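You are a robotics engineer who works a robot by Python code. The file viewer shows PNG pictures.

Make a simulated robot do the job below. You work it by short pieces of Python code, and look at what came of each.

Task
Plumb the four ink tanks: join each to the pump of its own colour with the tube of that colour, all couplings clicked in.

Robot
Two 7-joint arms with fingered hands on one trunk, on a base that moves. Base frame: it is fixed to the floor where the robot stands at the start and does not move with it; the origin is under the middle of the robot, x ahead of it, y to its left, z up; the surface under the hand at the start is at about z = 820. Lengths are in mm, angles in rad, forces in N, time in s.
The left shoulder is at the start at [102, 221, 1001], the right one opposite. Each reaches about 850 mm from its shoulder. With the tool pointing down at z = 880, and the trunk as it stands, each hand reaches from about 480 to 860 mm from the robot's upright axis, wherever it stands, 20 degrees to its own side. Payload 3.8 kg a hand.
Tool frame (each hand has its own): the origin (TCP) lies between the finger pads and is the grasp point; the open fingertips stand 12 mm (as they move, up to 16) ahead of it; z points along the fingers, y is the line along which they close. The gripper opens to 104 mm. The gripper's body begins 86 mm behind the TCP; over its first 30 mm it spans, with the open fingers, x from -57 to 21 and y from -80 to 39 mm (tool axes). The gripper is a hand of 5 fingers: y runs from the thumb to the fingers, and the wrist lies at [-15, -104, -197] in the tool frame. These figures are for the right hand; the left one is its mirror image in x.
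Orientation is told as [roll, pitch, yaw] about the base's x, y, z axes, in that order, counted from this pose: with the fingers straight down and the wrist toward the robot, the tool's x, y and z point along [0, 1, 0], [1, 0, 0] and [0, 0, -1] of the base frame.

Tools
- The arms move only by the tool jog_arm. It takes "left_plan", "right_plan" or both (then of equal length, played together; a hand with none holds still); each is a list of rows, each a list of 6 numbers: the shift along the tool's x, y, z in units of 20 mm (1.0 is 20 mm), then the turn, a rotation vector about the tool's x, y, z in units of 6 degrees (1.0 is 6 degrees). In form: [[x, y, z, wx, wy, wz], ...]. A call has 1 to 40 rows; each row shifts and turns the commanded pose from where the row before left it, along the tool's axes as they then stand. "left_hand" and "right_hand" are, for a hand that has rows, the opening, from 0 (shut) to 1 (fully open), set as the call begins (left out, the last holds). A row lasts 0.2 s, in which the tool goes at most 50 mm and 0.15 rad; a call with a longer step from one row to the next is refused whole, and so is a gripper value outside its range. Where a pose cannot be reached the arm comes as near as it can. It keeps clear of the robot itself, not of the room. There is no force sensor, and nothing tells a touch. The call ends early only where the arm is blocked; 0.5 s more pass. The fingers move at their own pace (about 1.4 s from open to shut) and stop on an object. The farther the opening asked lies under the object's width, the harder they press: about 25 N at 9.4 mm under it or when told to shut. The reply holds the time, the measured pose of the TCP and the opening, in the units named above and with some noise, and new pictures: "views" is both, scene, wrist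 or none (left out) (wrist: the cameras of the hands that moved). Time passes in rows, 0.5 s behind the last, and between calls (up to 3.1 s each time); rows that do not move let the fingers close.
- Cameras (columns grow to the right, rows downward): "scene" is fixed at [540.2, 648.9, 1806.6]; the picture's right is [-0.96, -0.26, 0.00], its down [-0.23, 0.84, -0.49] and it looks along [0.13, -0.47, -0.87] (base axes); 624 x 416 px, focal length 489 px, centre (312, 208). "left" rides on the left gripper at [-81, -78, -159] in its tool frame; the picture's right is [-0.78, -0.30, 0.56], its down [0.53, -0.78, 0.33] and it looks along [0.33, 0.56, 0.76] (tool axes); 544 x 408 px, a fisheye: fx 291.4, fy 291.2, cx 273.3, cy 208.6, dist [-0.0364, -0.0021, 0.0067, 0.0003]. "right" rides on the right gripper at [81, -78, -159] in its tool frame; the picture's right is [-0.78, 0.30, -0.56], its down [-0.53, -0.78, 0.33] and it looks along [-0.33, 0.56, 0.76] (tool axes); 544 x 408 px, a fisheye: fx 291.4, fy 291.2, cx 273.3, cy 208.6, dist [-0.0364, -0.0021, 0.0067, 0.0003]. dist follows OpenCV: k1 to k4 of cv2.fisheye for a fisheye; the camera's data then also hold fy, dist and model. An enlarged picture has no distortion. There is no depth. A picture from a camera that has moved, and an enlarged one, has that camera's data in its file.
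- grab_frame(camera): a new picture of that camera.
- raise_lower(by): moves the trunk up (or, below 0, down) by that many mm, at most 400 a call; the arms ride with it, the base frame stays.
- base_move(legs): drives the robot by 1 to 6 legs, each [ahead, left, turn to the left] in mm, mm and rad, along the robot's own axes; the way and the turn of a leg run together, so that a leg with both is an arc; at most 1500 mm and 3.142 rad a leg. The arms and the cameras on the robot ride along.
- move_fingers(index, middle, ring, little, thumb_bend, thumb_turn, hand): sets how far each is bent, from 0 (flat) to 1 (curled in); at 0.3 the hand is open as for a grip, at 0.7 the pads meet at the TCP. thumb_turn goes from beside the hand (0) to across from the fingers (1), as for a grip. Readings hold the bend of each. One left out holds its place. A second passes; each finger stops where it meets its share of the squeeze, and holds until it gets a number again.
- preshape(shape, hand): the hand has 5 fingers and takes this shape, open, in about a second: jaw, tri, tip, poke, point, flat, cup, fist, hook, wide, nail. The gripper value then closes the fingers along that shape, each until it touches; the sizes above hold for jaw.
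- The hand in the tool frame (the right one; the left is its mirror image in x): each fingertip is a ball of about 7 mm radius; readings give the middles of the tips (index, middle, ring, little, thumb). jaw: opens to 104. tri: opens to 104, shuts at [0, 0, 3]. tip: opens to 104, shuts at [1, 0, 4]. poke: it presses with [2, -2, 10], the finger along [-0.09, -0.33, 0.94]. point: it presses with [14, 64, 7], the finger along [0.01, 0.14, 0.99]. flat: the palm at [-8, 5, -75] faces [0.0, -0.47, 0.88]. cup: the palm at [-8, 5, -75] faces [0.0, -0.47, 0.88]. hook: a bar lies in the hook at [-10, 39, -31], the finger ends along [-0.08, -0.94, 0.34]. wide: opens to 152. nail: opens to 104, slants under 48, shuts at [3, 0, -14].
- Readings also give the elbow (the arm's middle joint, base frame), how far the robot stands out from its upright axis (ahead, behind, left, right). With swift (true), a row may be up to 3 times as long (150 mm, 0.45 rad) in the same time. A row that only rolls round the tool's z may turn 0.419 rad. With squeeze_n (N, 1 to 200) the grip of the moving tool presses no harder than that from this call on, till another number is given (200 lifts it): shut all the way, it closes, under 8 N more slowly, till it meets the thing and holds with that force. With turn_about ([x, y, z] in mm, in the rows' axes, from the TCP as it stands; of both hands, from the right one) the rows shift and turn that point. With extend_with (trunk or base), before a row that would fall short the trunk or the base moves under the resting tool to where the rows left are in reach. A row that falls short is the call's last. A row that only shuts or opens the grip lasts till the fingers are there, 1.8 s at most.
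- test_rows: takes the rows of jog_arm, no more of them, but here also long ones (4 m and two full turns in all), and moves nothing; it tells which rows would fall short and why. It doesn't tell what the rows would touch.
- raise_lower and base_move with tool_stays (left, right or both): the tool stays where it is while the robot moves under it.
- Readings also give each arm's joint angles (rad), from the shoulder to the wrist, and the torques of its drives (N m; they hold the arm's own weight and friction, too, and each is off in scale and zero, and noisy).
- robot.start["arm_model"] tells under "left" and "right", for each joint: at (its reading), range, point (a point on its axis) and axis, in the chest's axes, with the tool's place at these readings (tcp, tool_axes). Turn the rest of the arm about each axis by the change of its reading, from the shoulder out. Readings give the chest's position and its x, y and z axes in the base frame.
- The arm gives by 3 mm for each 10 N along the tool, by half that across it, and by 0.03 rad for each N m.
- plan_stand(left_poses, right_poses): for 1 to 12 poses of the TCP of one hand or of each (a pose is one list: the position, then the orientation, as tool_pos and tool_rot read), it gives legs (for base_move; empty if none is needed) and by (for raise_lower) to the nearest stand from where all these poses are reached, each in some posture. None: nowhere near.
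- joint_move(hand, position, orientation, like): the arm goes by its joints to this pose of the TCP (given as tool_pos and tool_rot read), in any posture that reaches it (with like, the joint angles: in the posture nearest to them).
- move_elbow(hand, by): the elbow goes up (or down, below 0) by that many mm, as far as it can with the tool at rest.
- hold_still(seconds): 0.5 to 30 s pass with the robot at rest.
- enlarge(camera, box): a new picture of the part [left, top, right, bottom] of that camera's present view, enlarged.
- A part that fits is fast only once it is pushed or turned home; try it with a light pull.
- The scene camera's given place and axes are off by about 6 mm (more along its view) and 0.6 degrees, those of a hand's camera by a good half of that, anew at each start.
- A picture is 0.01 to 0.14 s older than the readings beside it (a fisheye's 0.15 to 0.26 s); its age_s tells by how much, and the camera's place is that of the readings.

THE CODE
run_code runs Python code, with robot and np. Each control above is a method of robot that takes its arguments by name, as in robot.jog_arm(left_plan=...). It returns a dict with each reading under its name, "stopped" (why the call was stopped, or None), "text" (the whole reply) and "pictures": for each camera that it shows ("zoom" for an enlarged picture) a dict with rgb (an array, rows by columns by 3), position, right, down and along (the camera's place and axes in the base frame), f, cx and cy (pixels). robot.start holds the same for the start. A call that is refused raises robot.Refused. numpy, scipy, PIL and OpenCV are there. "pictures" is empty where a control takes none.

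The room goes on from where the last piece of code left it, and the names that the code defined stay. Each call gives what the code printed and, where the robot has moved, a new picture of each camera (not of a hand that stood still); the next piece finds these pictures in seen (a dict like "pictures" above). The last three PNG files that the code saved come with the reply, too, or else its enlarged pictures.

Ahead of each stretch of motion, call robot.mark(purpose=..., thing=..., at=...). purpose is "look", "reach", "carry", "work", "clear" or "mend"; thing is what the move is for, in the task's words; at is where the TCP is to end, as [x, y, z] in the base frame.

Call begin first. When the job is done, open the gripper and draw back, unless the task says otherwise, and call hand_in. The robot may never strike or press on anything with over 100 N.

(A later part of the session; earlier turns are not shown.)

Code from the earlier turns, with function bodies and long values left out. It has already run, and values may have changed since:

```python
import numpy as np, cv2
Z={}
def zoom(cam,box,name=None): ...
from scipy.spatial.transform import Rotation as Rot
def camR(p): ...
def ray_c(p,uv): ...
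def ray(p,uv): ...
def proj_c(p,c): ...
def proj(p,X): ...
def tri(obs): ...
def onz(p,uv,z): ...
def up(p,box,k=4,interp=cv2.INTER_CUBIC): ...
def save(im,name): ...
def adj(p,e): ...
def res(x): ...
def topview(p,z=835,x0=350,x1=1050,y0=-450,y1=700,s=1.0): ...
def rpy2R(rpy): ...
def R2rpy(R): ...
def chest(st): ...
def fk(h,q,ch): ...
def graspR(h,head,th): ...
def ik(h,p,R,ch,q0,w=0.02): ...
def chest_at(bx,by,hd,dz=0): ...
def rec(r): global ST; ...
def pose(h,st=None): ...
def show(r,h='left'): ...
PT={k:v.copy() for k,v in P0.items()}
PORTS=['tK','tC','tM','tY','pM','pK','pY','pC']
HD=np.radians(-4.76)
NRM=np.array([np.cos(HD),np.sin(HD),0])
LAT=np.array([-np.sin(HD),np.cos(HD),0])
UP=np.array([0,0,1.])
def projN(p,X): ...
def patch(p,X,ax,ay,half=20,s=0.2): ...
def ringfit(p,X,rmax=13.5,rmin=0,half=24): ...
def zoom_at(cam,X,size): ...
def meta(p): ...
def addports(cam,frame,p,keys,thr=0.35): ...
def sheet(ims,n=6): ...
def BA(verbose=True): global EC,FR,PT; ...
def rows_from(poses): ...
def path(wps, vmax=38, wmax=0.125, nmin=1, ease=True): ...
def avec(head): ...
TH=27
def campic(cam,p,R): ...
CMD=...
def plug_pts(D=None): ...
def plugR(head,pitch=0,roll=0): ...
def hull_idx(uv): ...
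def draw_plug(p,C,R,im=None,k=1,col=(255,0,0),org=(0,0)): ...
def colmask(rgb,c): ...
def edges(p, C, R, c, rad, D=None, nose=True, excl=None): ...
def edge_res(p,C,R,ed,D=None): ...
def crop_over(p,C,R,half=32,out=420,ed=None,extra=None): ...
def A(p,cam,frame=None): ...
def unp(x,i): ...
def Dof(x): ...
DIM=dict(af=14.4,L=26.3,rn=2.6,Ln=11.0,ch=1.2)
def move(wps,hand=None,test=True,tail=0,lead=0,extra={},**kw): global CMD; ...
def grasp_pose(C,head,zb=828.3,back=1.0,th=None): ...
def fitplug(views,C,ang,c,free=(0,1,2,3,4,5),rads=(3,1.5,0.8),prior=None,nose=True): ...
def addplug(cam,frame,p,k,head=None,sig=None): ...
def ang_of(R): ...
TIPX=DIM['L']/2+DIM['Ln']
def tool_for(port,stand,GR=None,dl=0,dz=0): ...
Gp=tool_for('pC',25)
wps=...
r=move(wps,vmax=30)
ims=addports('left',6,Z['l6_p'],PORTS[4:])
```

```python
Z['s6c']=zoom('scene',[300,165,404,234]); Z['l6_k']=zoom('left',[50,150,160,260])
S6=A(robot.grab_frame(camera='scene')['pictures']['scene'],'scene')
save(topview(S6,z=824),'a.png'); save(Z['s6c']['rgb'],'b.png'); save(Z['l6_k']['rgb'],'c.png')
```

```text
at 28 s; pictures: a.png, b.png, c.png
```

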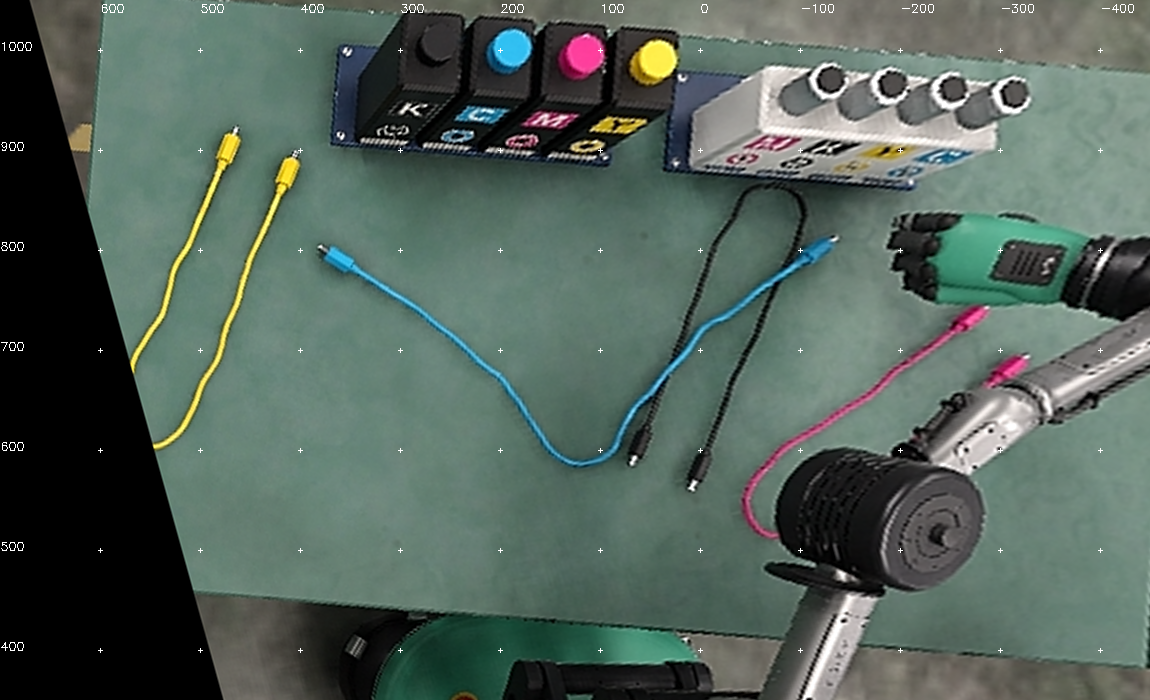

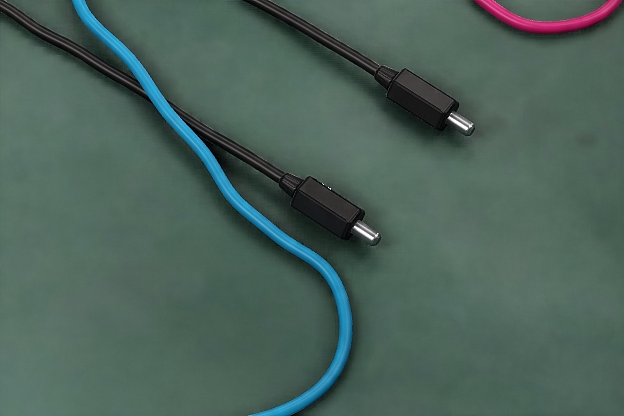

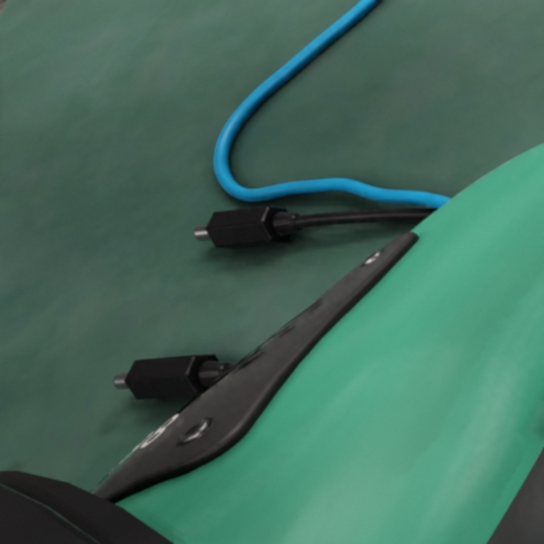

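```python
p,R=pose('left')
Z['r6_f']=zoom_at('right',p,70); Z['s6_f']=zoom_at('scene',p,104)
ims=[]
for n,c in [('r6_f','right'),('s6_f','scene'),('l6_f','left')]:
    v=A(Z[n],c); tips=[(p+R@np.array(t),(255,0,0)) for t in ST['left_fingertips']]
    ims.append(crop_over(v,p-R[:,0]*0,np.zeros((3,3)),half=40,out=600,extra=tips))
im=np.hstack(ims); save(np.clip(255*(im/255.)**0.7,0,255).astype('u1'),'a.png')
print(robot.start['text'][-1500:])
```

```text
clock: 0.0
left_tool_pos: [433.2, 264.0, 1199.5]
left_tool_rot: [0.0, 0.001, -0.001]
left_finger_gap: 103.9
left_shape: jaw
left_bend: [0.3, 0.3, 0.3, 0.3, 0.3, 0.97]
left_fingertips: [[-5.4, 57.6, 3.8], [10.4, 58.7, 3.6], [28.0, 59.8, 0.4], [42.7, 56.8, -19.1], [0.9, -58.7, 1.3]]
left_joint angles: [2.702, 1.0, -1.248, 1.674, 1.712, -2.011, 0.719]
left_joint torques: [8.15, -5.34, 4.56, -2.36, -0.44, 0.53, 0.01]
left_elbow: [218.3, 451.1, 1138.2]
right_tool_pos: [490.4, -53.8, 1171.4]
right_tool_rot: [0.0, 0.0, 0.001]
right_finger_gap: 103.5
right_shape: jaw
right_bend: [0.3, 0.3, 0.3, 0.3, 0.3, 0.97]
right_fingertips: [[5.6, 58.0, 2.4], [-11.3, 59.5, 4.1], [-28.3, 58.9, 0.4], [-42.5, 56.7, -18.4], [-0.4, -58.7, 2.2]]
right_joint angles: [2.449, 0.421, -1.086, 1.529, -1.689, 2.009, -2.082]
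right_joint torques: [13.55, 1.19, 5.64, -3.35, -0.58, -0.62, 0.02]
right_elbow: [331.8, -317.8, 1158.0]
trunk travel left (down, up): [-100.0, 356.0]
robot x, y, heading: [1.6, 1.2, 0.0]
stands out: [568.0, 316.0, 525.0, 394.0]
chest position: [64.4, -0.3, 1013.4]
chest axes: [[0.9459, 0.0, -0.3246], [0.0, 1.0, -0.0001], [0.3246, 0.0001, 0.9459]]
at 28 s; pictures: a.png
```

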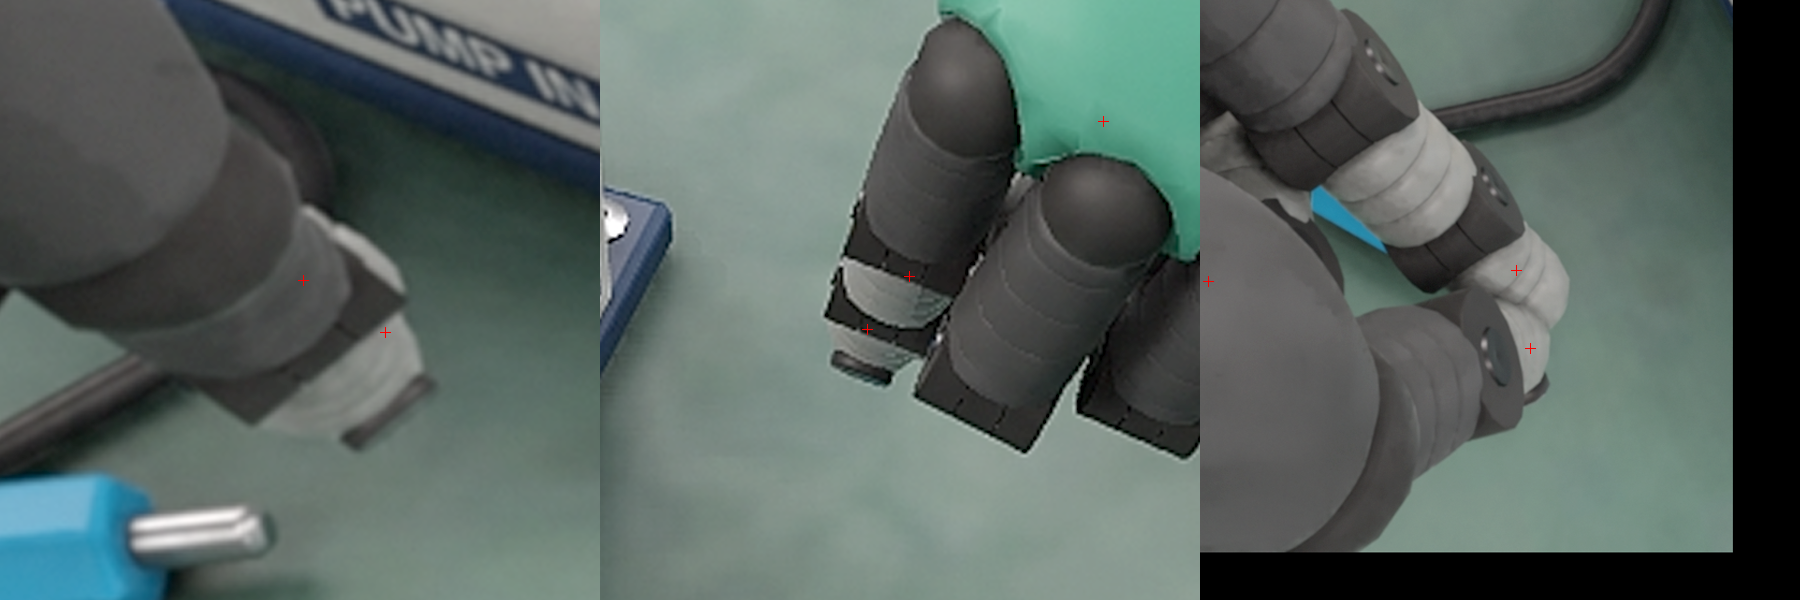

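```python
def uncrop(v,C,R,half,out,q):
    uv=projN(v,C+R[:,0]*5); pm=v['f']/np.linalg.norm(C-v['position']); k=out/(2*half*pm); org=uv-half*pm
    return (np.array(q,float)+0.5)/k+org-0.5
vr,vs_,vl=[A(Z[n],c,6) for n,c in [('r6_f','right'),('s6_f','scene'),('l6_f','left')]]
U=lambda v,q: uncrop(v,p,np.zeros((3,3)),40,600,q)
X,e=tri([(vr,U(vr,(428,385))),(vl,U(vl,(343,380)))]); print('thumb nail front',R.T@(X-p),e)
def line_tool(v,q,ys):
    o,d=ray(v,U(v,q)); o=R.T@(o-p); d=R.T@d
    return [ (o+d*(y-o[1])/d[1]).round(1) for y in ys]
print('thumb nail ends (right cam)',line_tool(vr,(428,385),[-6,-8,-10,-12]),line_tool(vr,(352,440),[-6,-8,-10,-12]))
print('thumb nail (left cam)',line_tool(vl,(343,380),[-6,-8,-10,-12]))
print('index nail (scene)',line_tool(vs_,(237,362),[4,6,8,10]),line_tool(vs_,(286,378),[4,6,8,10]))
print('middle PIP corners',line_tool(vs_,(316,396),[20,25,30]),line_tool(vs_,(425,452),[20,25,30]))
print('ring PIP corners',line_tool(vs_,(476,408),[20,25,30]),line_tool(vs_,(585,458),[20,25,30]))
print('index knuckle edge',line_tool(vs_,(320,50),[30,35,40]),'cover edge',line_tool(vs_,(338,5),[20,30,35]))
# plugs now
v=A(Z['s6'],'scene'); C=onz(v,(310,241),828); x,eds=fitplug([v],C,[-55,0,0],'c',free=(0,1,3,4,5)); print(x); c2n=x
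v2=A(Z['s6b'],'scene'); C=onz(v2,(902-624,219),827.4); x2,eds2=fitplug([v2],C,[55,0,0],'c',free=(0,1,3)); print(x2); c1n=x2
vr2=A(zoom_at('right',x[:3],70),'right',6)
x3,eds3=fitplug([v,vr2],x[:3],x[3:],'c'); print(x3)
save(np.hstack([crop_over(v,x[:3],plugR(*x[3:]),ed=eds[0]),crop_over(v2,x2[:3],plugR(*x2[3:]),ed=eds2[0]),crop_over(v,x3[:3],plugR(*x3[3:]),ed=eds3[0]),crop_over(vr2,x3[:3],plugR(*x3[3:]),ed=eds3[1])]),'a.png')
```

```text
thumb nail front [ 2.43 -8.7   8.85] [0.2, 0.2]
thumb nail ends (right cam) [array([ 2.5, -6. , 11.7]), array([ 2.5, -8. ,  9.4]), array([  2.6, -10. ,   7.1]), array([  2.7, -12. ,   4.8])] [array([10.2, -6. ,  8.1]), array([10.2, -8. ,  5.8]), array([ 10.3, -10. ,   3.5]), array([ 10.3, -12. ,   1.2])]
thumb nail (left cam) [array([ 5.6, -6. , 15.8]), array([ 3.3, -8. , 11. ]), array([  1. , -10. ,   6.2]), array([ -1.4, -12. ,   1.5])]
index nail (scene) [array([-2.9,  4. , 12.5]), array([-3.1,  6. , 10. ]), array([-3.3,  8. ,  7.5]), array([-3.5, 10. ,  4.9])] [array([ 3.5,  4. , 10.2]), array([3.3, 6. , 7.6]), array([3.1, 8. , 5.1]), array([ 2.9, 10. ,  2.6])]
middle PIP corners [array([  6.4,  20. , -10. ]), array([  5.9,  25. , -16.3]), array([  5.4,  30. , -22.6])] [array([ 22. ,  20. , -11.5]), array([ 21.3,  25. , -17.8]), array([ 20.7,  30. , -24.1])]
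ring PIP corners [array([ 24. ,  20. , -24.4]), array([ 23.4,  25. , -30.6]), array([ 22.8,  30. , -36.8])] [array([ 39.,  20., -27.]), array([ 38.3,  25. , -33.2]), array([ 37.6,  30. , -39.4])]
index knuckle edge [array([-17.5,  30. , -79.9]), array([-17.9,  35. , -85.8]), array([-18.3,  40. , -91.8])] cover edge [array([-17.9,  20. , -76.9]), array([-18.6,  30. , -88.6]), array([-19. ,  35. , -94.5])]
[ 797.21 -111.31  828.    -55.5    -0.82   -0.61]
[788.94 363.28 827.4   58.     0.     0.  ]
[ 797.05 -111.43  827.34  -55.91    0.15  -11.34]
at 28 s; pictures: a.png
```

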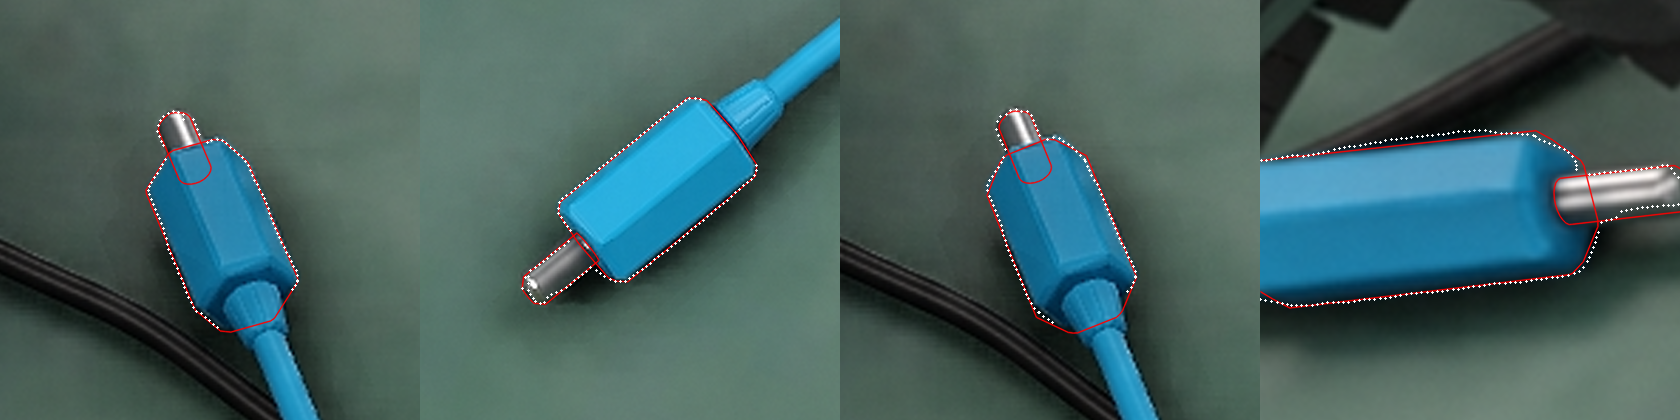

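```python
v=A(Z['s6'],'scene'); tv=topview(v,z=823.5,x0=740,x1=880,y0=-170,y1=-30,s=6)
def tvp(X,x1=880,y1=-30,s=6): return (int(round((y1-X[1])*s)),int(round((x1-X[0])*s)))
Rp=plugR(-55.7); Cc=np.array([797.1,-111.4,827.3])
for poly in ([[13,8,0],[13,-8,0],[-13,-8,0],[-13,8,0]],[[13,2.7,0],[24,2.7,0],[24,-2.7,0],[13,-2.7,0]]):
    cv2.polylines(tv,[np.array([tvp(Cc+Rp@np.array(q)) for q in poly])],True,(255,0,0),1)
for q in [(0,18,0),(0,-18,0),(20,18,0)]: cv2.circle(tv,tvp(Cc+Rp@np.array(q)),42,(255,255,0),1)
save(tv,'a.png')
```

```text
at 28 s; pictures: a.png
```

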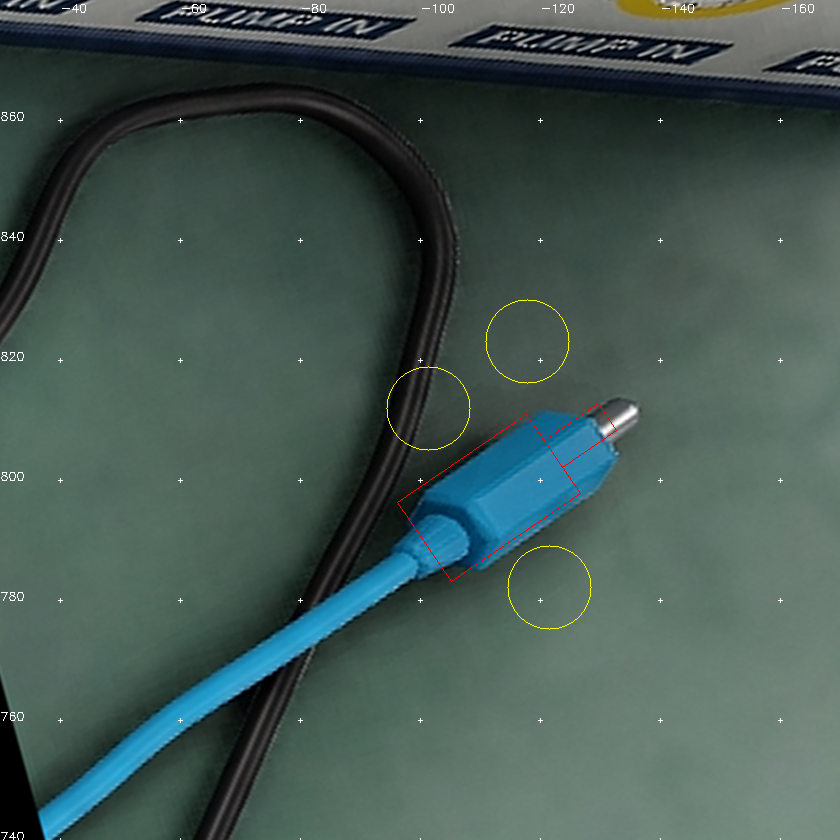

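```python
TIP=np.array([-0.9,-0.9,3.6]); TH=25
hd=-55.7
G=grasp_pose(Cc,hd,zb=826.3,back=0.5); a=avec(hd)
robot.mark(purpose='mend',thing='cyan tube, dropped coupling',at=[float(v) for v in G[0]])
r=move([(G[0]+a*12+[0,0,28],G[1]),(G[0]+a*11+[0,0,3.5],G[1]),(G[0]+a*2+[0,0,2.5],G[1]),G],hand=0.24,vmax=9)
def look(tag,C,lsize=100,right=False):
    out=[A(zoom_at('left',C,lsize),'left'),A(zoom_at('scene',C,104),'scene')]
    if right: out.append(A(zoom_at('right',C,70),'right'))
    Z[tag]=out; return out
vs=look('g7',Cc,right=True); p,R=pose('left')
tips=[(p+R@np.array(ST['left_fingertips'][i]),(255,0,0)) for i in (0,4)]; print([t[0] for t in tips])
save(np.hstack([crop_over(v,Cc,Rp,half=40,out=560,extra=tips+[(Cc,(255,255,0))]) for v in vs]),'a.png')
```

```text
13 rows; meas-cmd [ 0.96 -2.95  2.82] [-0.09 -0.13 -0.04]
t 30.6 stopped None pos [797.2, -111.5, 832.0] rot [-0.439, -0.001, 0.598] gap 26.2
 q [2.063, 0.546, -1.73, 1.782, 0.923, -1.316, 2.114] elbow [513.8, 207.5, 1034.0] tau [12.52, 1.16, 6.08, -0.36, -0.18, -0.3, -0.2]
 tips [[-0.1, 19.2, 3.9], [7.7, -4.3, -47.0], [25.0, -7.1, -56.6], [35.3, -8.9, -62.4], [-1.0, -21.3, 2.7]] bend [0.6, 0.93, 0.95, 0.96, 0.6, 1.0]
[array([ 814.06, -102.13,  828.53]), array([ 780.75, -125.19,  829.96])]
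at 31 s; pictures: scene, left, a.png
```

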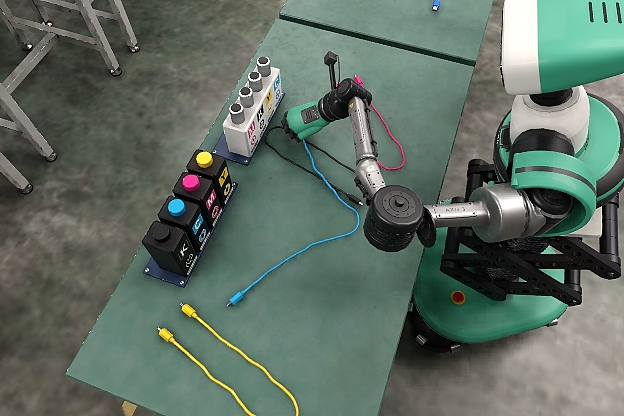

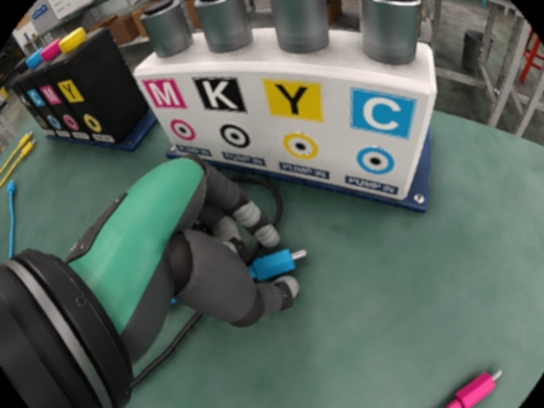

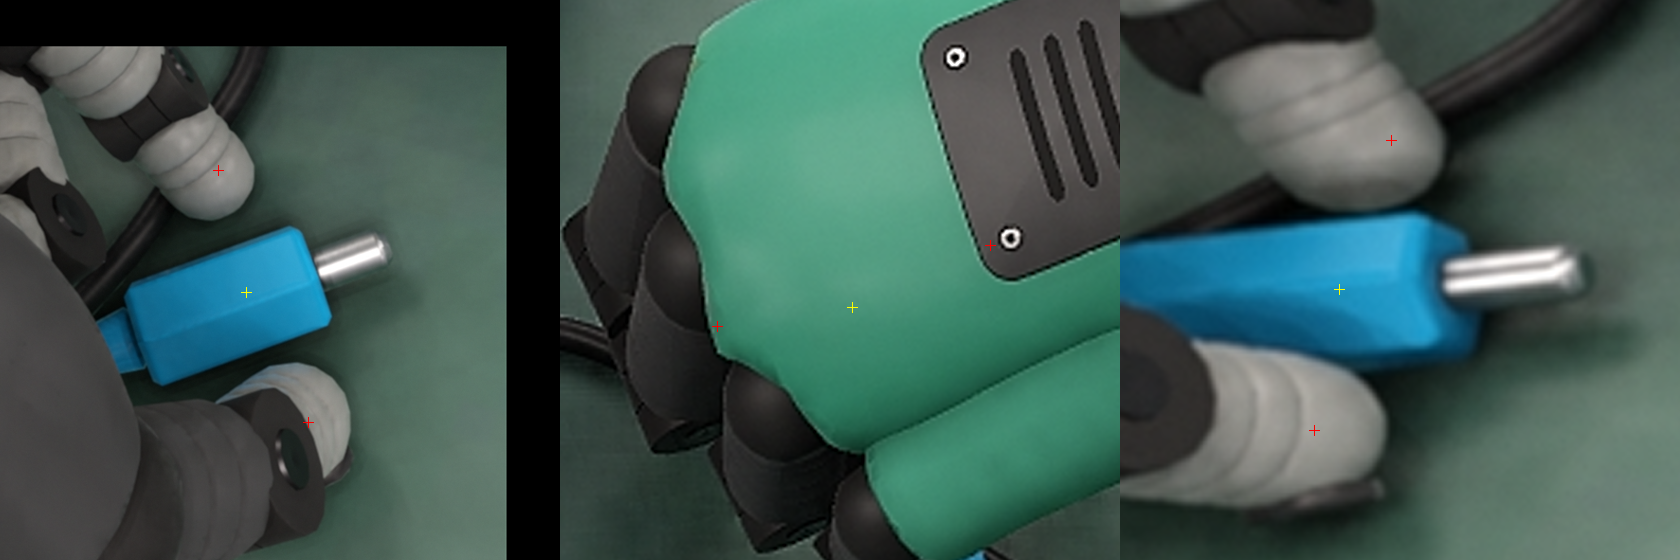

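```python
pz=zoom('left',[165,90,405,220]); ims=addports('left',7,pz,PORTS[4:])
pz2=zoom('left',[25,85,125,155]); ims+=addports('left',7,pz2,['tM','tY'],thr=0.2)
BA()
pl_=A(zoom_at('left',Cc,130),'left',7); pr_=A(zoom_at('right',Cc,70),'right',6)
x,eds=fitplug([pl_],Cc,[-55.7,0,0],'c',free=(0,1,3,5)); print(x)
tube=[(np.array([x_,y_,823.]),(0,255,0)) for x_,y_ in [(840,-103),(830,-102.5),(820,-101),(810,-98.3),(800,-94.5),(790,-89.5),(780,-84.5)]]
e=FR[('left',7)]; print('frame shift',camR(pl_)@e[:3])
im=crop_over(pl_,Cc,Rp,half=40,out=800,extra=tube)
save(np.clip(255*(im/255.)**0.7,0,255).astype('u1'),'a.png'); save(sheet(ims),'b.png')
```

```text
cost 21.86027501464812 n 109 zport,zplug [868.43 827.67] [2.   2.04]
scene [-2.97  2.52 -2.01] [ 0.38 -0.23 -0.13]
right [3.98 3.23 2.31] [ 0.13  0.11 -0.05]
left [ 0.02  1.84 -0.88] [ 0.03  0.03 -0.35]
tK [900.8  323.72 868.44]; tC [895.82 262.09 868.46]; tM [891.23 200.35 868.44]; tY [886.35 138.56 868.43]; pM [874.57  -9.93 868.41]; pK [870.44 -61.72 868.45]; pY [ 866.37 -113.6   868.42]; pC [ 862.24 -165.43  868.42]; y1 [898.87 473.77 827.72]; y2 [874.65 414.42 827.7 ]; c1 [798.12 374.15 827.43]; k1 [604.45  63.3  827.59]; k2 [579.41   4.48 827.59]; m1 [ 730.59 -266.34  827.66]; m2 [ 679.69 -304.82  827.66]; c2 [824.18 315.75 827.48]; 
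outliers [('left', 0, 'k1t', np.float64(2.1)), ('left', 0, 'k2t', np.float64(1.4)), ('left', 2, 'c2', np.float64(1.1)), ('left', 0, 'k2', np.float64(1.0)), ('scene', 0, 'm1', np.float64(1.0))]
frames {('left', 7): ([-0.1, 0.1, 0.0], [-0.04, 0.01, -0.1]), ('right', 0): ([0.6, 0.1, 0.1], [0.06, 0.05, -0.02]), ('right', 1): ([-0.3, 0.2, -0.0], [-0.04, -0.05, -0.02]), ('right', 2): ([0.0, -0.1, 0.1], [0.01, 0.02, 0.03])}
[ 794.44 -109.21  827.3   -55.31    0.      1.68]
frame shift [-0.08  0.1  -0.04]
at 31 s; pictures: a.png, b.png
```

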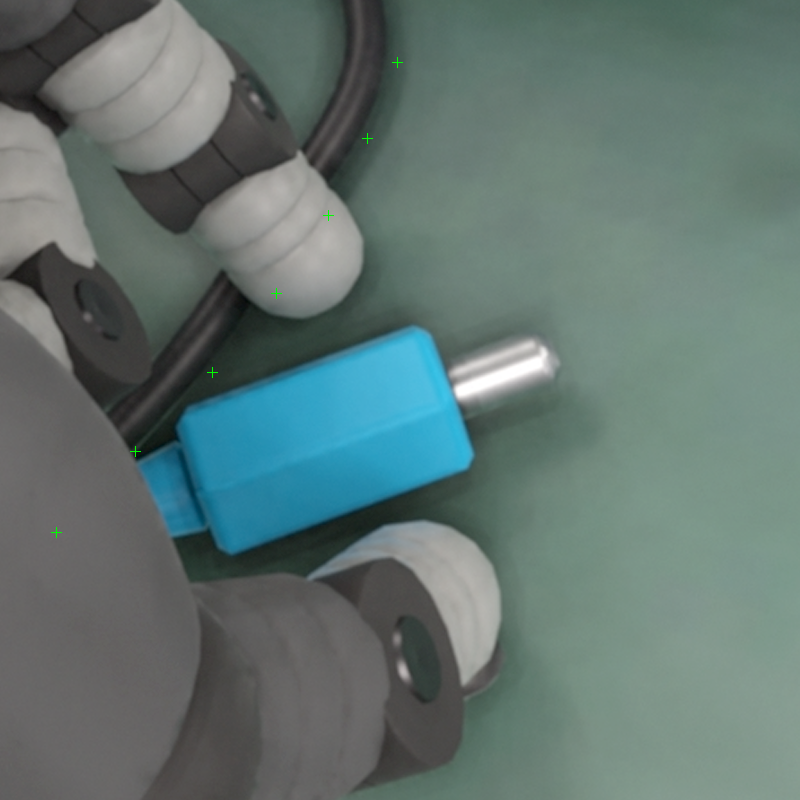

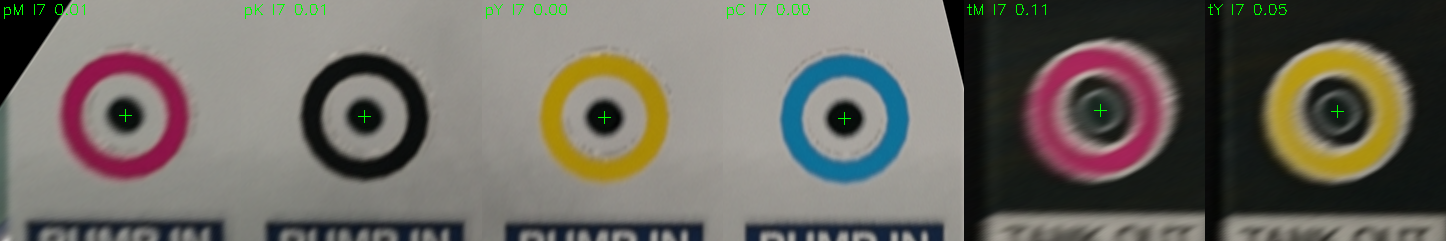

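```python
def grasp_pose(C,head,zb=826.3,back=1.0,th=None,roll=2.5):
    R=Rot.from_rotvec(avec(head)*np.radians(roll)).as_matrix()@graspR('left',head,th or TH); B=np.array([C[0],C[1],zb])-avec(head)*back
    return B-R@TIP,R
Cc=np.array([794.4,-109.2,827.4]); hd=-55.3
G=grasp_pose(Cc,hd,zb=826.3,back=1.0)
r=move([(CMD[0]*0.5+G[0]*0.5+[0,0,3.2],G[1]),(G[0]+[0,0,3.0],G[1]),G],hand=0.19,vmax=4,ease=False)
vs=look('g8',Cc,right=True); p,R=pose('left')
tips=[(p+R@np.array(ST['left_fingertips'][i]),(255,0,0)) for i in (0,4)]; print([t[0] for t in tips])
save(np.hstack([crop_over(v,Cc,Rp,half=30,out=660,extra=tips+[(Cc,(255,255,0))]) for v in (vs[0],vs[2])]),'a.png')
```

```text
3 rows; meas-cmd [ 1.36 -1.08  4.18] [-0.03 -0.12  0.07]
t 31.7 stopped None pos [794.5, -107.1, 833.4] rot [-0.438, -0.045, 0.607] gap 18.0
 q [2.068, 0.548, -1.744, 1.812, 0.876, -1.342, 2.142] elbow [515.0, 209.0, 1034.8] tau [11.55, -0.59, 5.51, -0.57, -0.05, -0.19, -0.14]
 tips [[-0.9, 9.5, 1.9], [7.7, -4.5, -53.5], [25.5, -7.2, -62.0], [36.1, -8.3, -67.5], [-1.1, -11.0, 0.5]] bend [0.69, 0.97, 0.99, 1.0, 0.64, 1.0]
[array([ 803.27, -102.98,  832.49]), array([ 786.16, -114.36,  832.92])]
at 32 s; pictures: scene, left, a.png
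```

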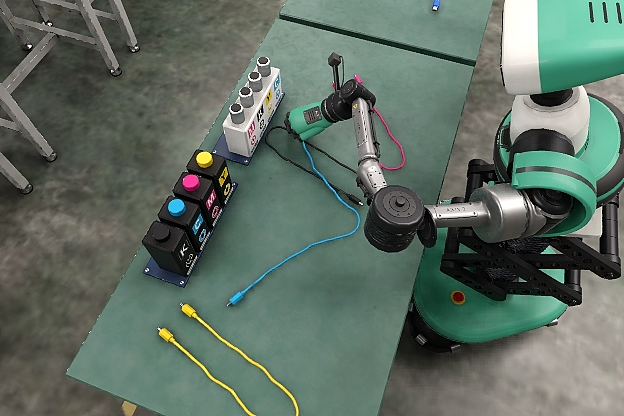

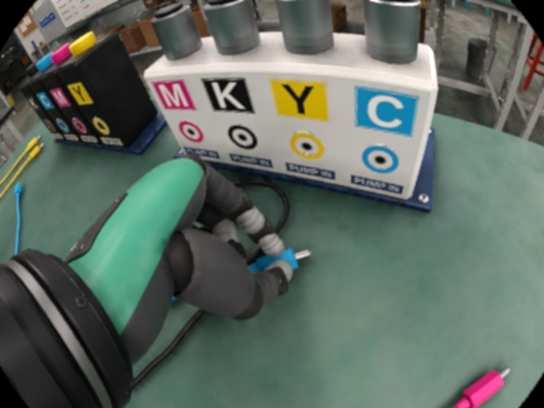

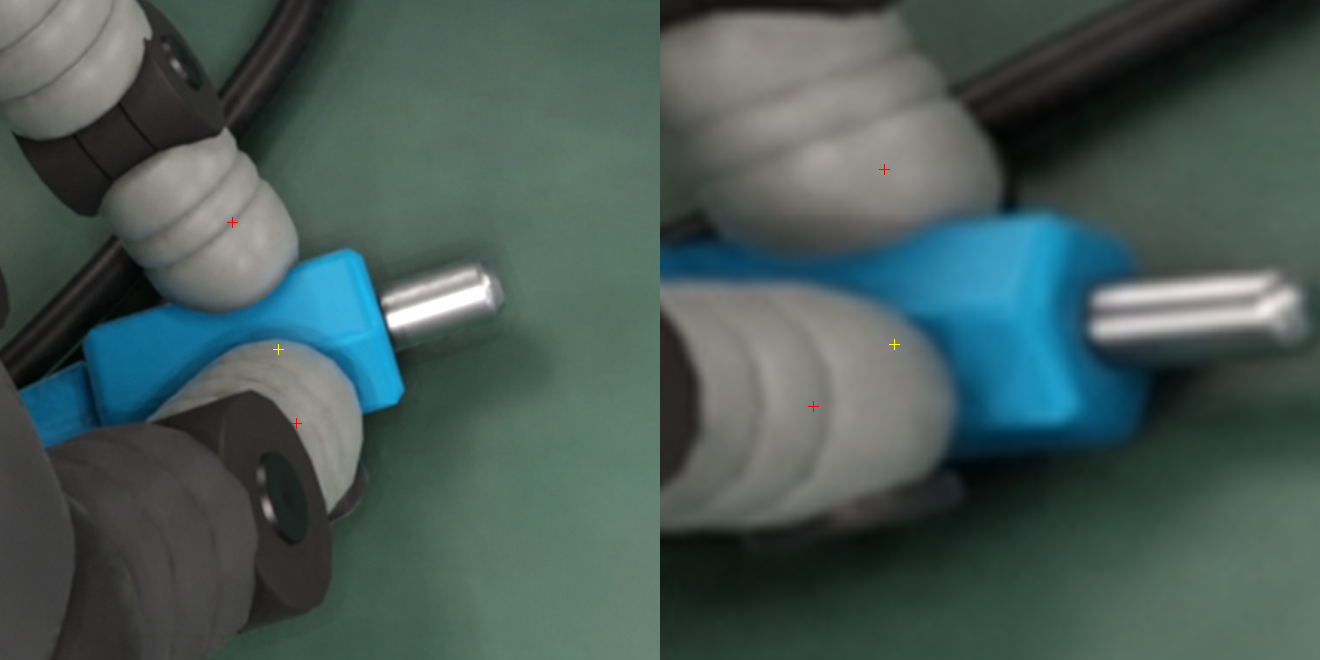

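```python
R20=graspR('left',hd,20)
robot.mark(purpose='mend',thing='cyan tube, dropped coupling',at=[float(Cc[0]),float(Cc[1]),855.])
r=move([(CMD[0]+[0,0,5],CMD[1]),(CMD[0]+[-3,-2,26],R20)],hand=0.34,vmax=7,lead=1)
r=rec(robot.preshape(shape='nail',hand='left')); show(r)
r=rec(robot.jog_arm(left_plan=[[0]*6],left_hand=0.27)); show(r)
p,R=pose('left'); vs=look('g9',p,lsize=130,right=True)
tips=[(p+R@np.array(ST['left_fingertips'][i]),(255,0,0)) for i in (0,4)]; print([t[0] for t in tips])
save(np.hstack([crop_over(v,p,R*0,half=45,out=600,extra=tips+[(Cc,(255,255,0))]) for v in vs]),'a.png')
```

```text
7 rows; meas-cmd [0.56 0.02 1.48] [-0.11 -0.14  0.14]
t 34.3 stopped None pos [790.7, -108.0, 856.7] rot [-0.352, -0.001, 0.608] gap 37.1
 q [2.105, 0.504, -1.703, 1.737, 1.019, -1.41, 2.03] elbow [518.7, 197.8, 1051.7] tau [15.3, -0.32, 8.13, -0.98, -0.87, 0.03, 0.05]
 tips [[0.3, 24.7, 3.5], [10.0, -4.5, -47.1], [25.4, -7.3, -55.6], [35.7, -8.0, -62.2], [-0.1, -26.2, 2.8]] bend [0.56, 0.93, 0.95, 0.96, 0.55, 1.0]
t 35.2 stopped None pos [790.7, -108.2, 856.3] rot [-0.353, 0.001, 0.607] gap 97.7
 q [2.105, 0.504, -1.703, 1.737, 1.019, -1.408, 2.03] elbow [518.7, 197.8, 1051.7] tau [15.0, 0.45, 8.12, -1.16, -0.79, 0.02, -0.02]
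 tips [[0.7, 57.3, 2.1], [10.0, -4.5, -47.1], [25.4, -7.3, -55.6], [35.7, -8.0, -62.2], [-0.1, -59.4, 2.0]] bend [0.3, 0.93, 0.95, 0.96, 0.35, 0.98]
t 37.2 stopped None pos [790.7, -108.1, 856.3] rot [-0.353, 0.001, 0.607] gap 27.4
 q [2.105, 0.504, -1.703, 1.737, 1.019, -1.408, 2.03] elbow [518.7, 197.8, 1051.7] tau [14.99, -0.07, 8.03, -1.23, -0.77, -0.03, 0.01]
 tips [[-2.0, 19.9, -13.5], [8.2, -4.2, -46.7], [25.2, -7.1, -56.8], [35.7, -8.0, -62.2], [-2.1, -21.9, -14.3]] bend [0.71, 0.93, 0.95, 0.96, 0.5, 1.0]
[array([805.46, -94.45, 869.64]), array([ 771.03, -118.14,  870.47])]
at 37 s; pictures: scene, left, a.png
```

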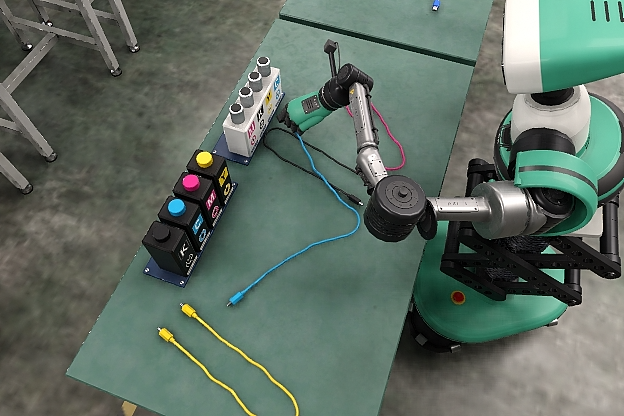

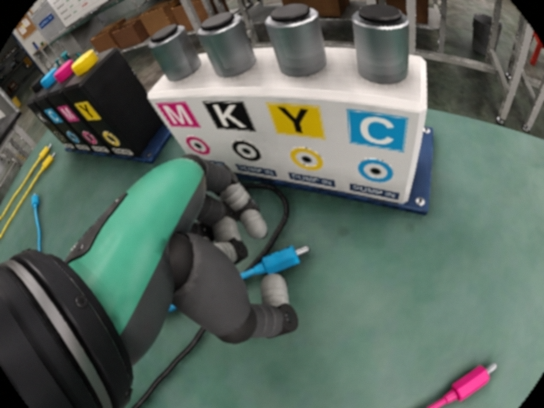

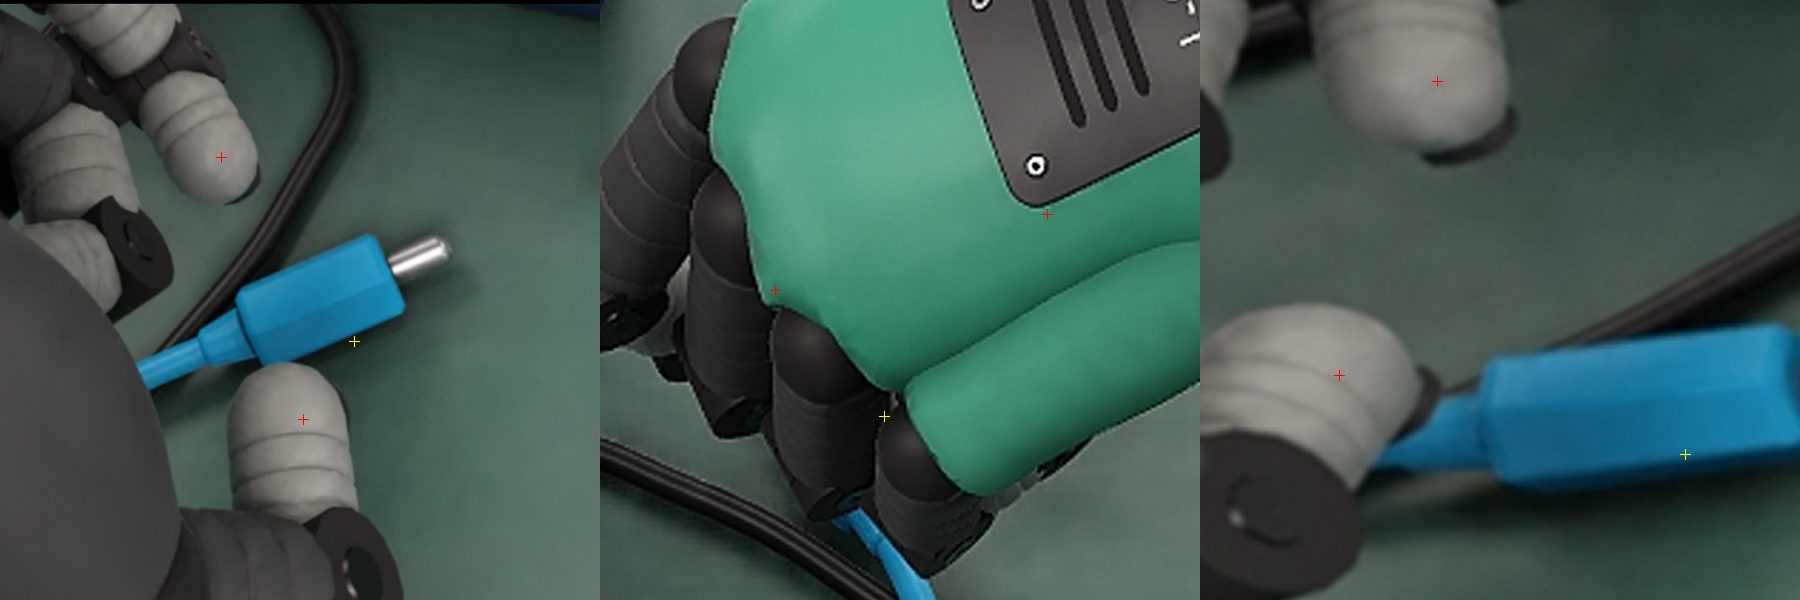

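```python
pz=zoom('left',[165,100,405,230]); ims=addports('left',9,pz,PORTS[4:]); BA(False)
pl_=A(zoom_at('left',p,130),'left',9); pr_=A(zoom_at('right',p,70),'right',6)
C0=onz(pl_,uncrop(vs[0],p,R*0,45,600,(321,302)),827.4)
x,eds=fitplug([pl_],C0,[-55.7,0,0],'c',free=(0,1,3,5)); print(x); xc=x
U=lambda i,q: uncrop(vs[i],p,R*0,45,600,q)
vl,vr=A(meta(vs[0]),'left'),vs[2]; vl=vs[0]
for nm,ql,qr in [('idx nail front',(257,176),(1508-1200,122)),('thumb nail front',(343,402),(1431-1200,385)),('idx ball',(212,158),(1420-1200,75)),('th ball',(287,422),(1325-1200,385))]:
    X,e=tri([(vl,U(0,ql)),(vr,U(2,qr))]); print(nm,R.T@(X-p),e)
tubepts=[onz(vl,U(0,q),823) for q in [(345,70),(328,135),(295,190),(262,245),(225,290),(180,340)]]; print(np.array(tubepts))
Rp=plugR(x[3]); print('tube in plug frame',(np.array(tubepts)-x[:3])@Rp)
tv=topview(pl_,z=823.5,x0=750,x1=860,y0=-160,y1=-50,s=6)
for poly in ([[13,8,0],[13,-8,0],[-13,-8,0],[-13,8,0]],[[13,2.7,0],[24,2.7,0],[24,-2.7,0],[13,-2.7,0]]):
    cv2.polylines(tv,[np.array([tvp(x[:3]+Rp@np.array(q),860,-50) for q in poly])],True,(255,0,0),1)
save(tv,'a.png')
im=np.hstack([crop_over(v,p+R@[0,0,-14],R*0,half=34,out=800) for v in (pl_,pr_)]); save(np.clip(255*(im/255.)**0.65,0,255).astype('u1'),'b.png')
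```

```text
[ 799.69 -102.71  827.4   -55.16    0.     -0.01]
idx nail front [-3.92 17.65 -7.58] [0.3, 0.3]
thumb nail front [ -5.3  -20.34  -8.49] [0.2, 0.2]
idx ball [ -1.38  19.88 -14.74] [0.1, 0.1]
th ball [  1.17 -20.48 -12.64] [0.0, 0.0]
[[846.93 -91.69 823.  ]
 [832.86 -92.29 823.  ]
 [820.85 -89.3  823.  ]
 [809.24 -86.4  823.  ]
 [799.63 -82.27 823.  ]
 [789.06 -77.06 823.  ]]
tube in plug frame [[ 17.95  45.07  -4.4 ]
 [ 10.4   33.17  -4.4 ]
 [  1.08  25.03  -4.4 ]
 [ -7.93  17.15  -4.4 ]
 [-16.81  11.63  -4.4 ]
 [-27.12   5.93  -4.4 ]]
at 37 s; pictures: a.png, b.png
```

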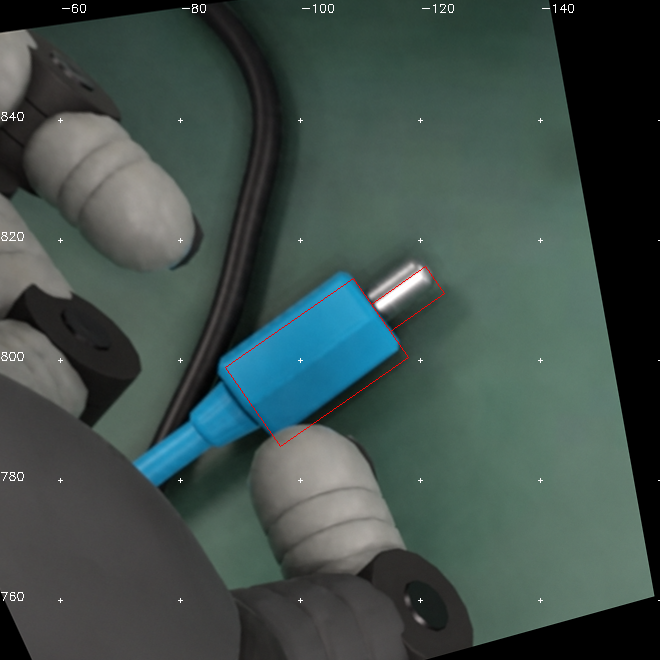

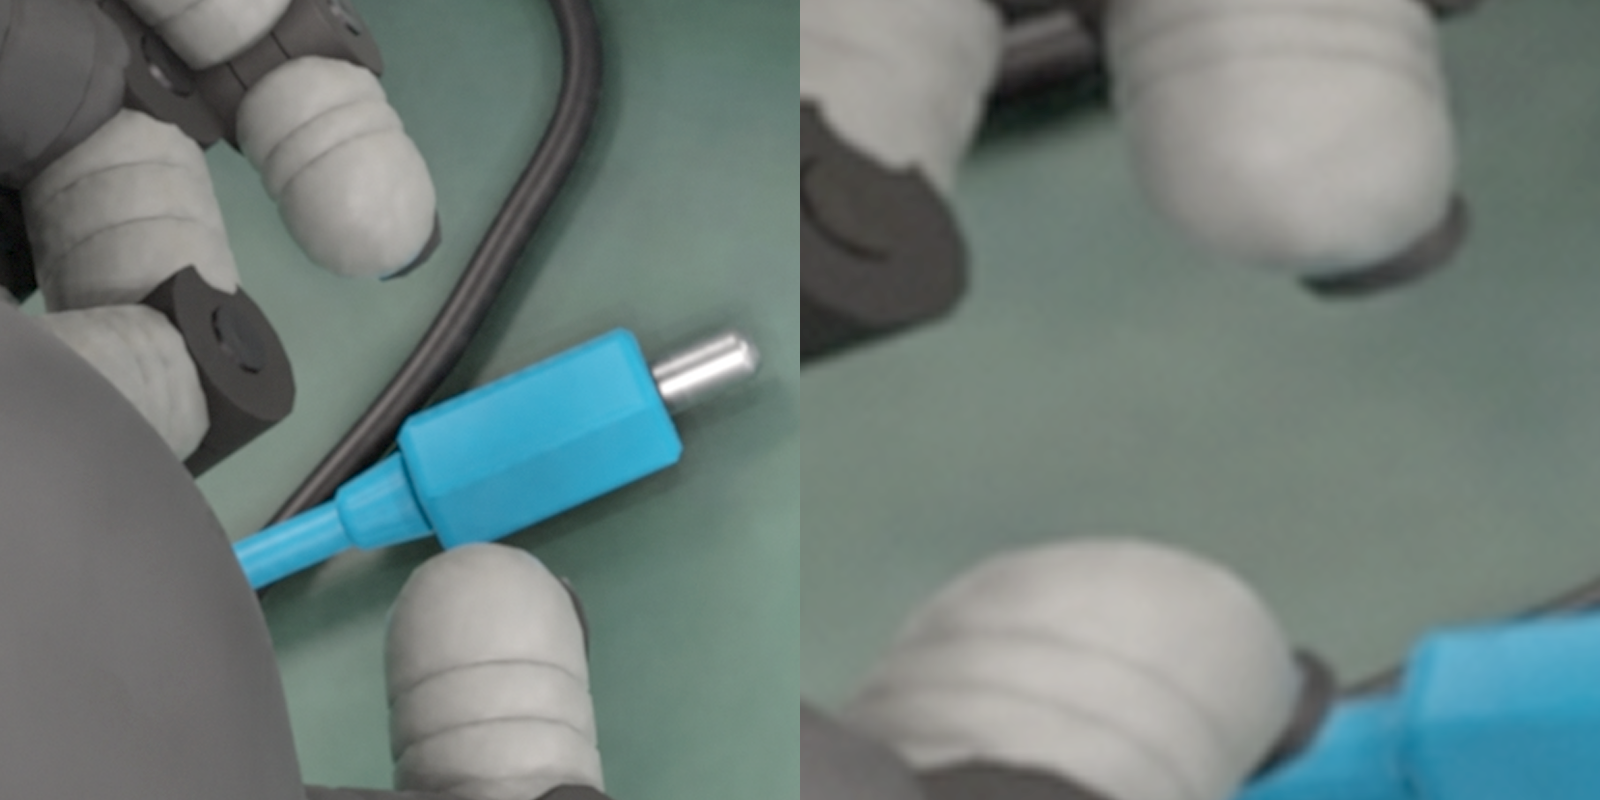

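```python
TIP=np.array([-2.0,-1.0,-13.9]); TH=20
Cc=xc[:3].copy(); hd=xc[3]; a=avec(hd); l=avec(hd+90)
Gl=grasp_pose(Cc+a*6.0-l*3.2,hd,zb=830.5,back=0,roll=1)
G=grasp_pose(Cc+a*1.5-l*5.0,hd,zb=827.8,back=0,roll=1)
robot.mark(purpose='mend',thing='cyan tube, dropped coupling',at=[float(v) for v in G[0]])
r=move([(Gl[0]+[0,0,16],Gl[1]),Gl,(G[0]+[0,0,2.3],G[1]),G],vmax=7)
p,R=pose('left'); vs=look('g10',Cc,lsize=110,right=True)
tips=[(p+R@np.array(ST['left_fingertips'][i]),(255,0,0)) for i in (0,4)]; print([t[0] for t in tips])
im=np.hstack([crop_over(v,Cc,R*0,half=34,out=700,extra=tips+[(Cc,(255,255,0))]) for v in (vs[0],vs[2])]); save(np.clip(255*(im/255.)**0.7,0,255).astype('u1'),'a.png')
```

```text
9 rows; meas-cmd [ 0.09 -0.65  1.23] [ 0.17 -0.13 -0.06]
t 39.4 stopped None pos [799.2, -109.1, 815.3] rot [-0.348, -0.021, 0.607] gap 27.6
 q [2.049, 0.482, -1.761, 1.712, 0.934, -1.356, 2.072] elbow [524.0, 190.9, 1036.6] tau [13.53, -0.26, 6.33, -0.16, -0.08, -0.26, -0.1]
 tips [[-2.0, 22.6, -12.9], [9.2, -3.6, -46.5], [25.2, -6.7, -53.7], [35.7, -8.0, -62.2], [-2.1, -21.9, -14.3]] bend [0.7, 0.93, 0.95, 0.96, 0.5, 1.0]
[array([816.1 , -94.3 , 828.58]), array([ 779.32, -119.37,  829.  ])]
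at 40 s; pictures: scene, left, a.png
```

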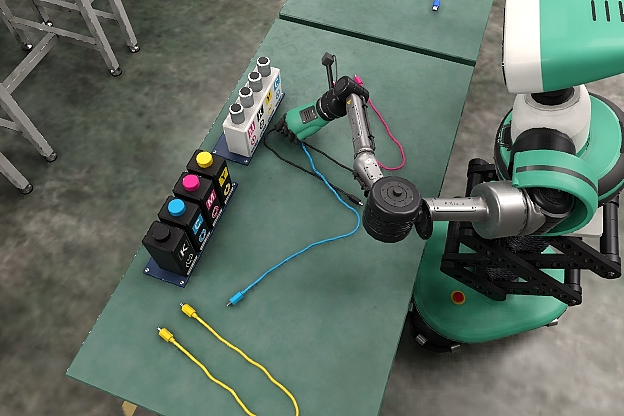

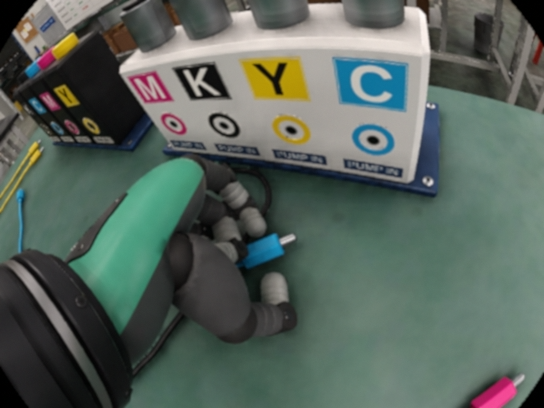

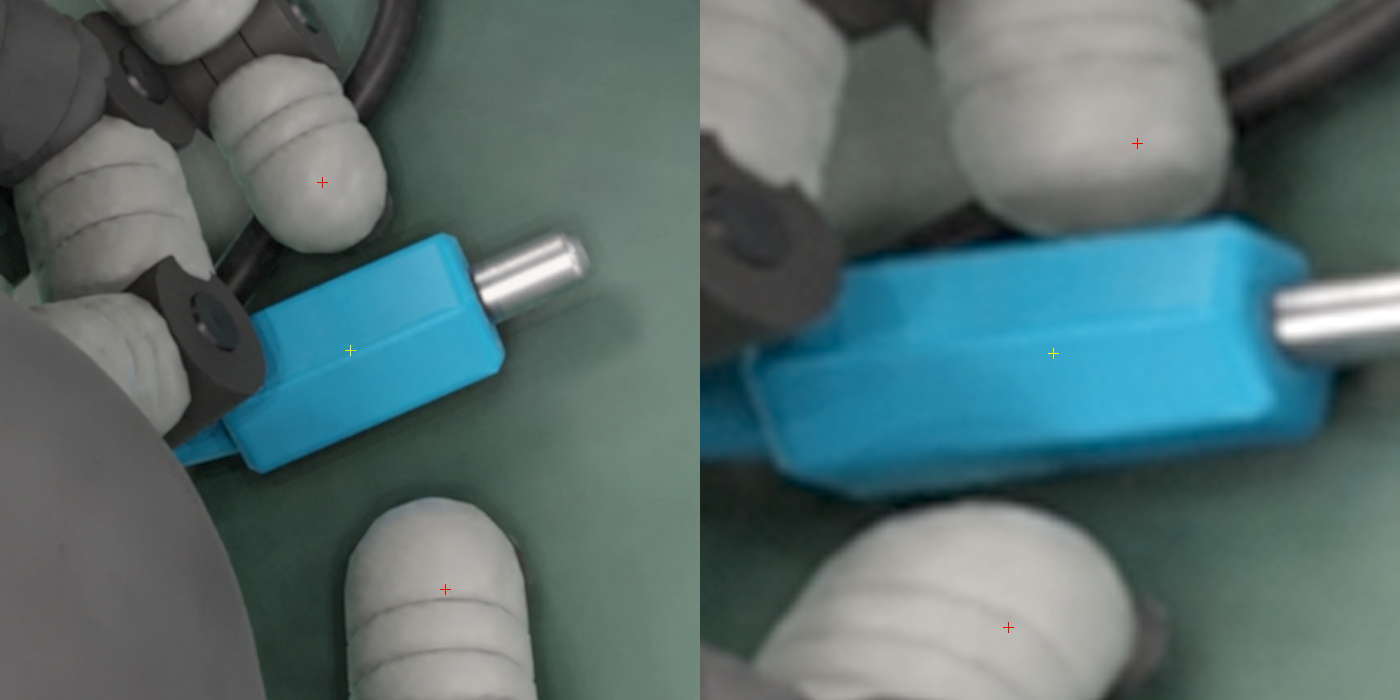

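```python
def view(tag,C,half=34,cams=(0,2),lsize=110):
    p,R=pose('left'); vs=look(tag,C,lsize=lsize,right=True)
    tips=[(p+R@np.array(ST['left_fingertips'][i]),(255,0,0)) for i in (0,4)]; print('balls',[t[0] for t in tips])
    im=np.hstack([crop_over(vs[i],C,R*0,half=half,out=620,extra=tips) for i in cams]); save(np.clip(255*(im/255.)**0.7,0,255).astype('u1'),'a.png'); return vs
r=rec(robot.jog_arm(left_plan=[[0]*6],left_hand=0.0,squeeze_n=5)); show(r)
vs=view('g11',Cc)
```

```text
t 41.5 stopped None pos [798.8, -108.9, 814.8] rot [-0.348, -0.019, 0.607] gap 10.4
 q [2.047, 0.482, -1.759, 1.712, 0.935, -1.356, 2.072] elbow [524.0, 190.9, 1036.6] tau [13.32, -0.48, 6.86, -0.55, -0.21, -0.12, -0.08]
 tips [[-2.9, 10.9, -13.9], [9.3, -3.8, -51.1], [24.9, -6.9, -59.1], [36.1, -7.9, -65.6], [-2.8, -14.7, -14.8]] bend [0.74, 0.95, 0.97, 0.99, 0.5, 1.0]
balls [array([ 806.38, -101.18,  829.06]), array([ 785.12, -115.46,  829.39])]
at 42 s; pictures: scene, left, a.png
```

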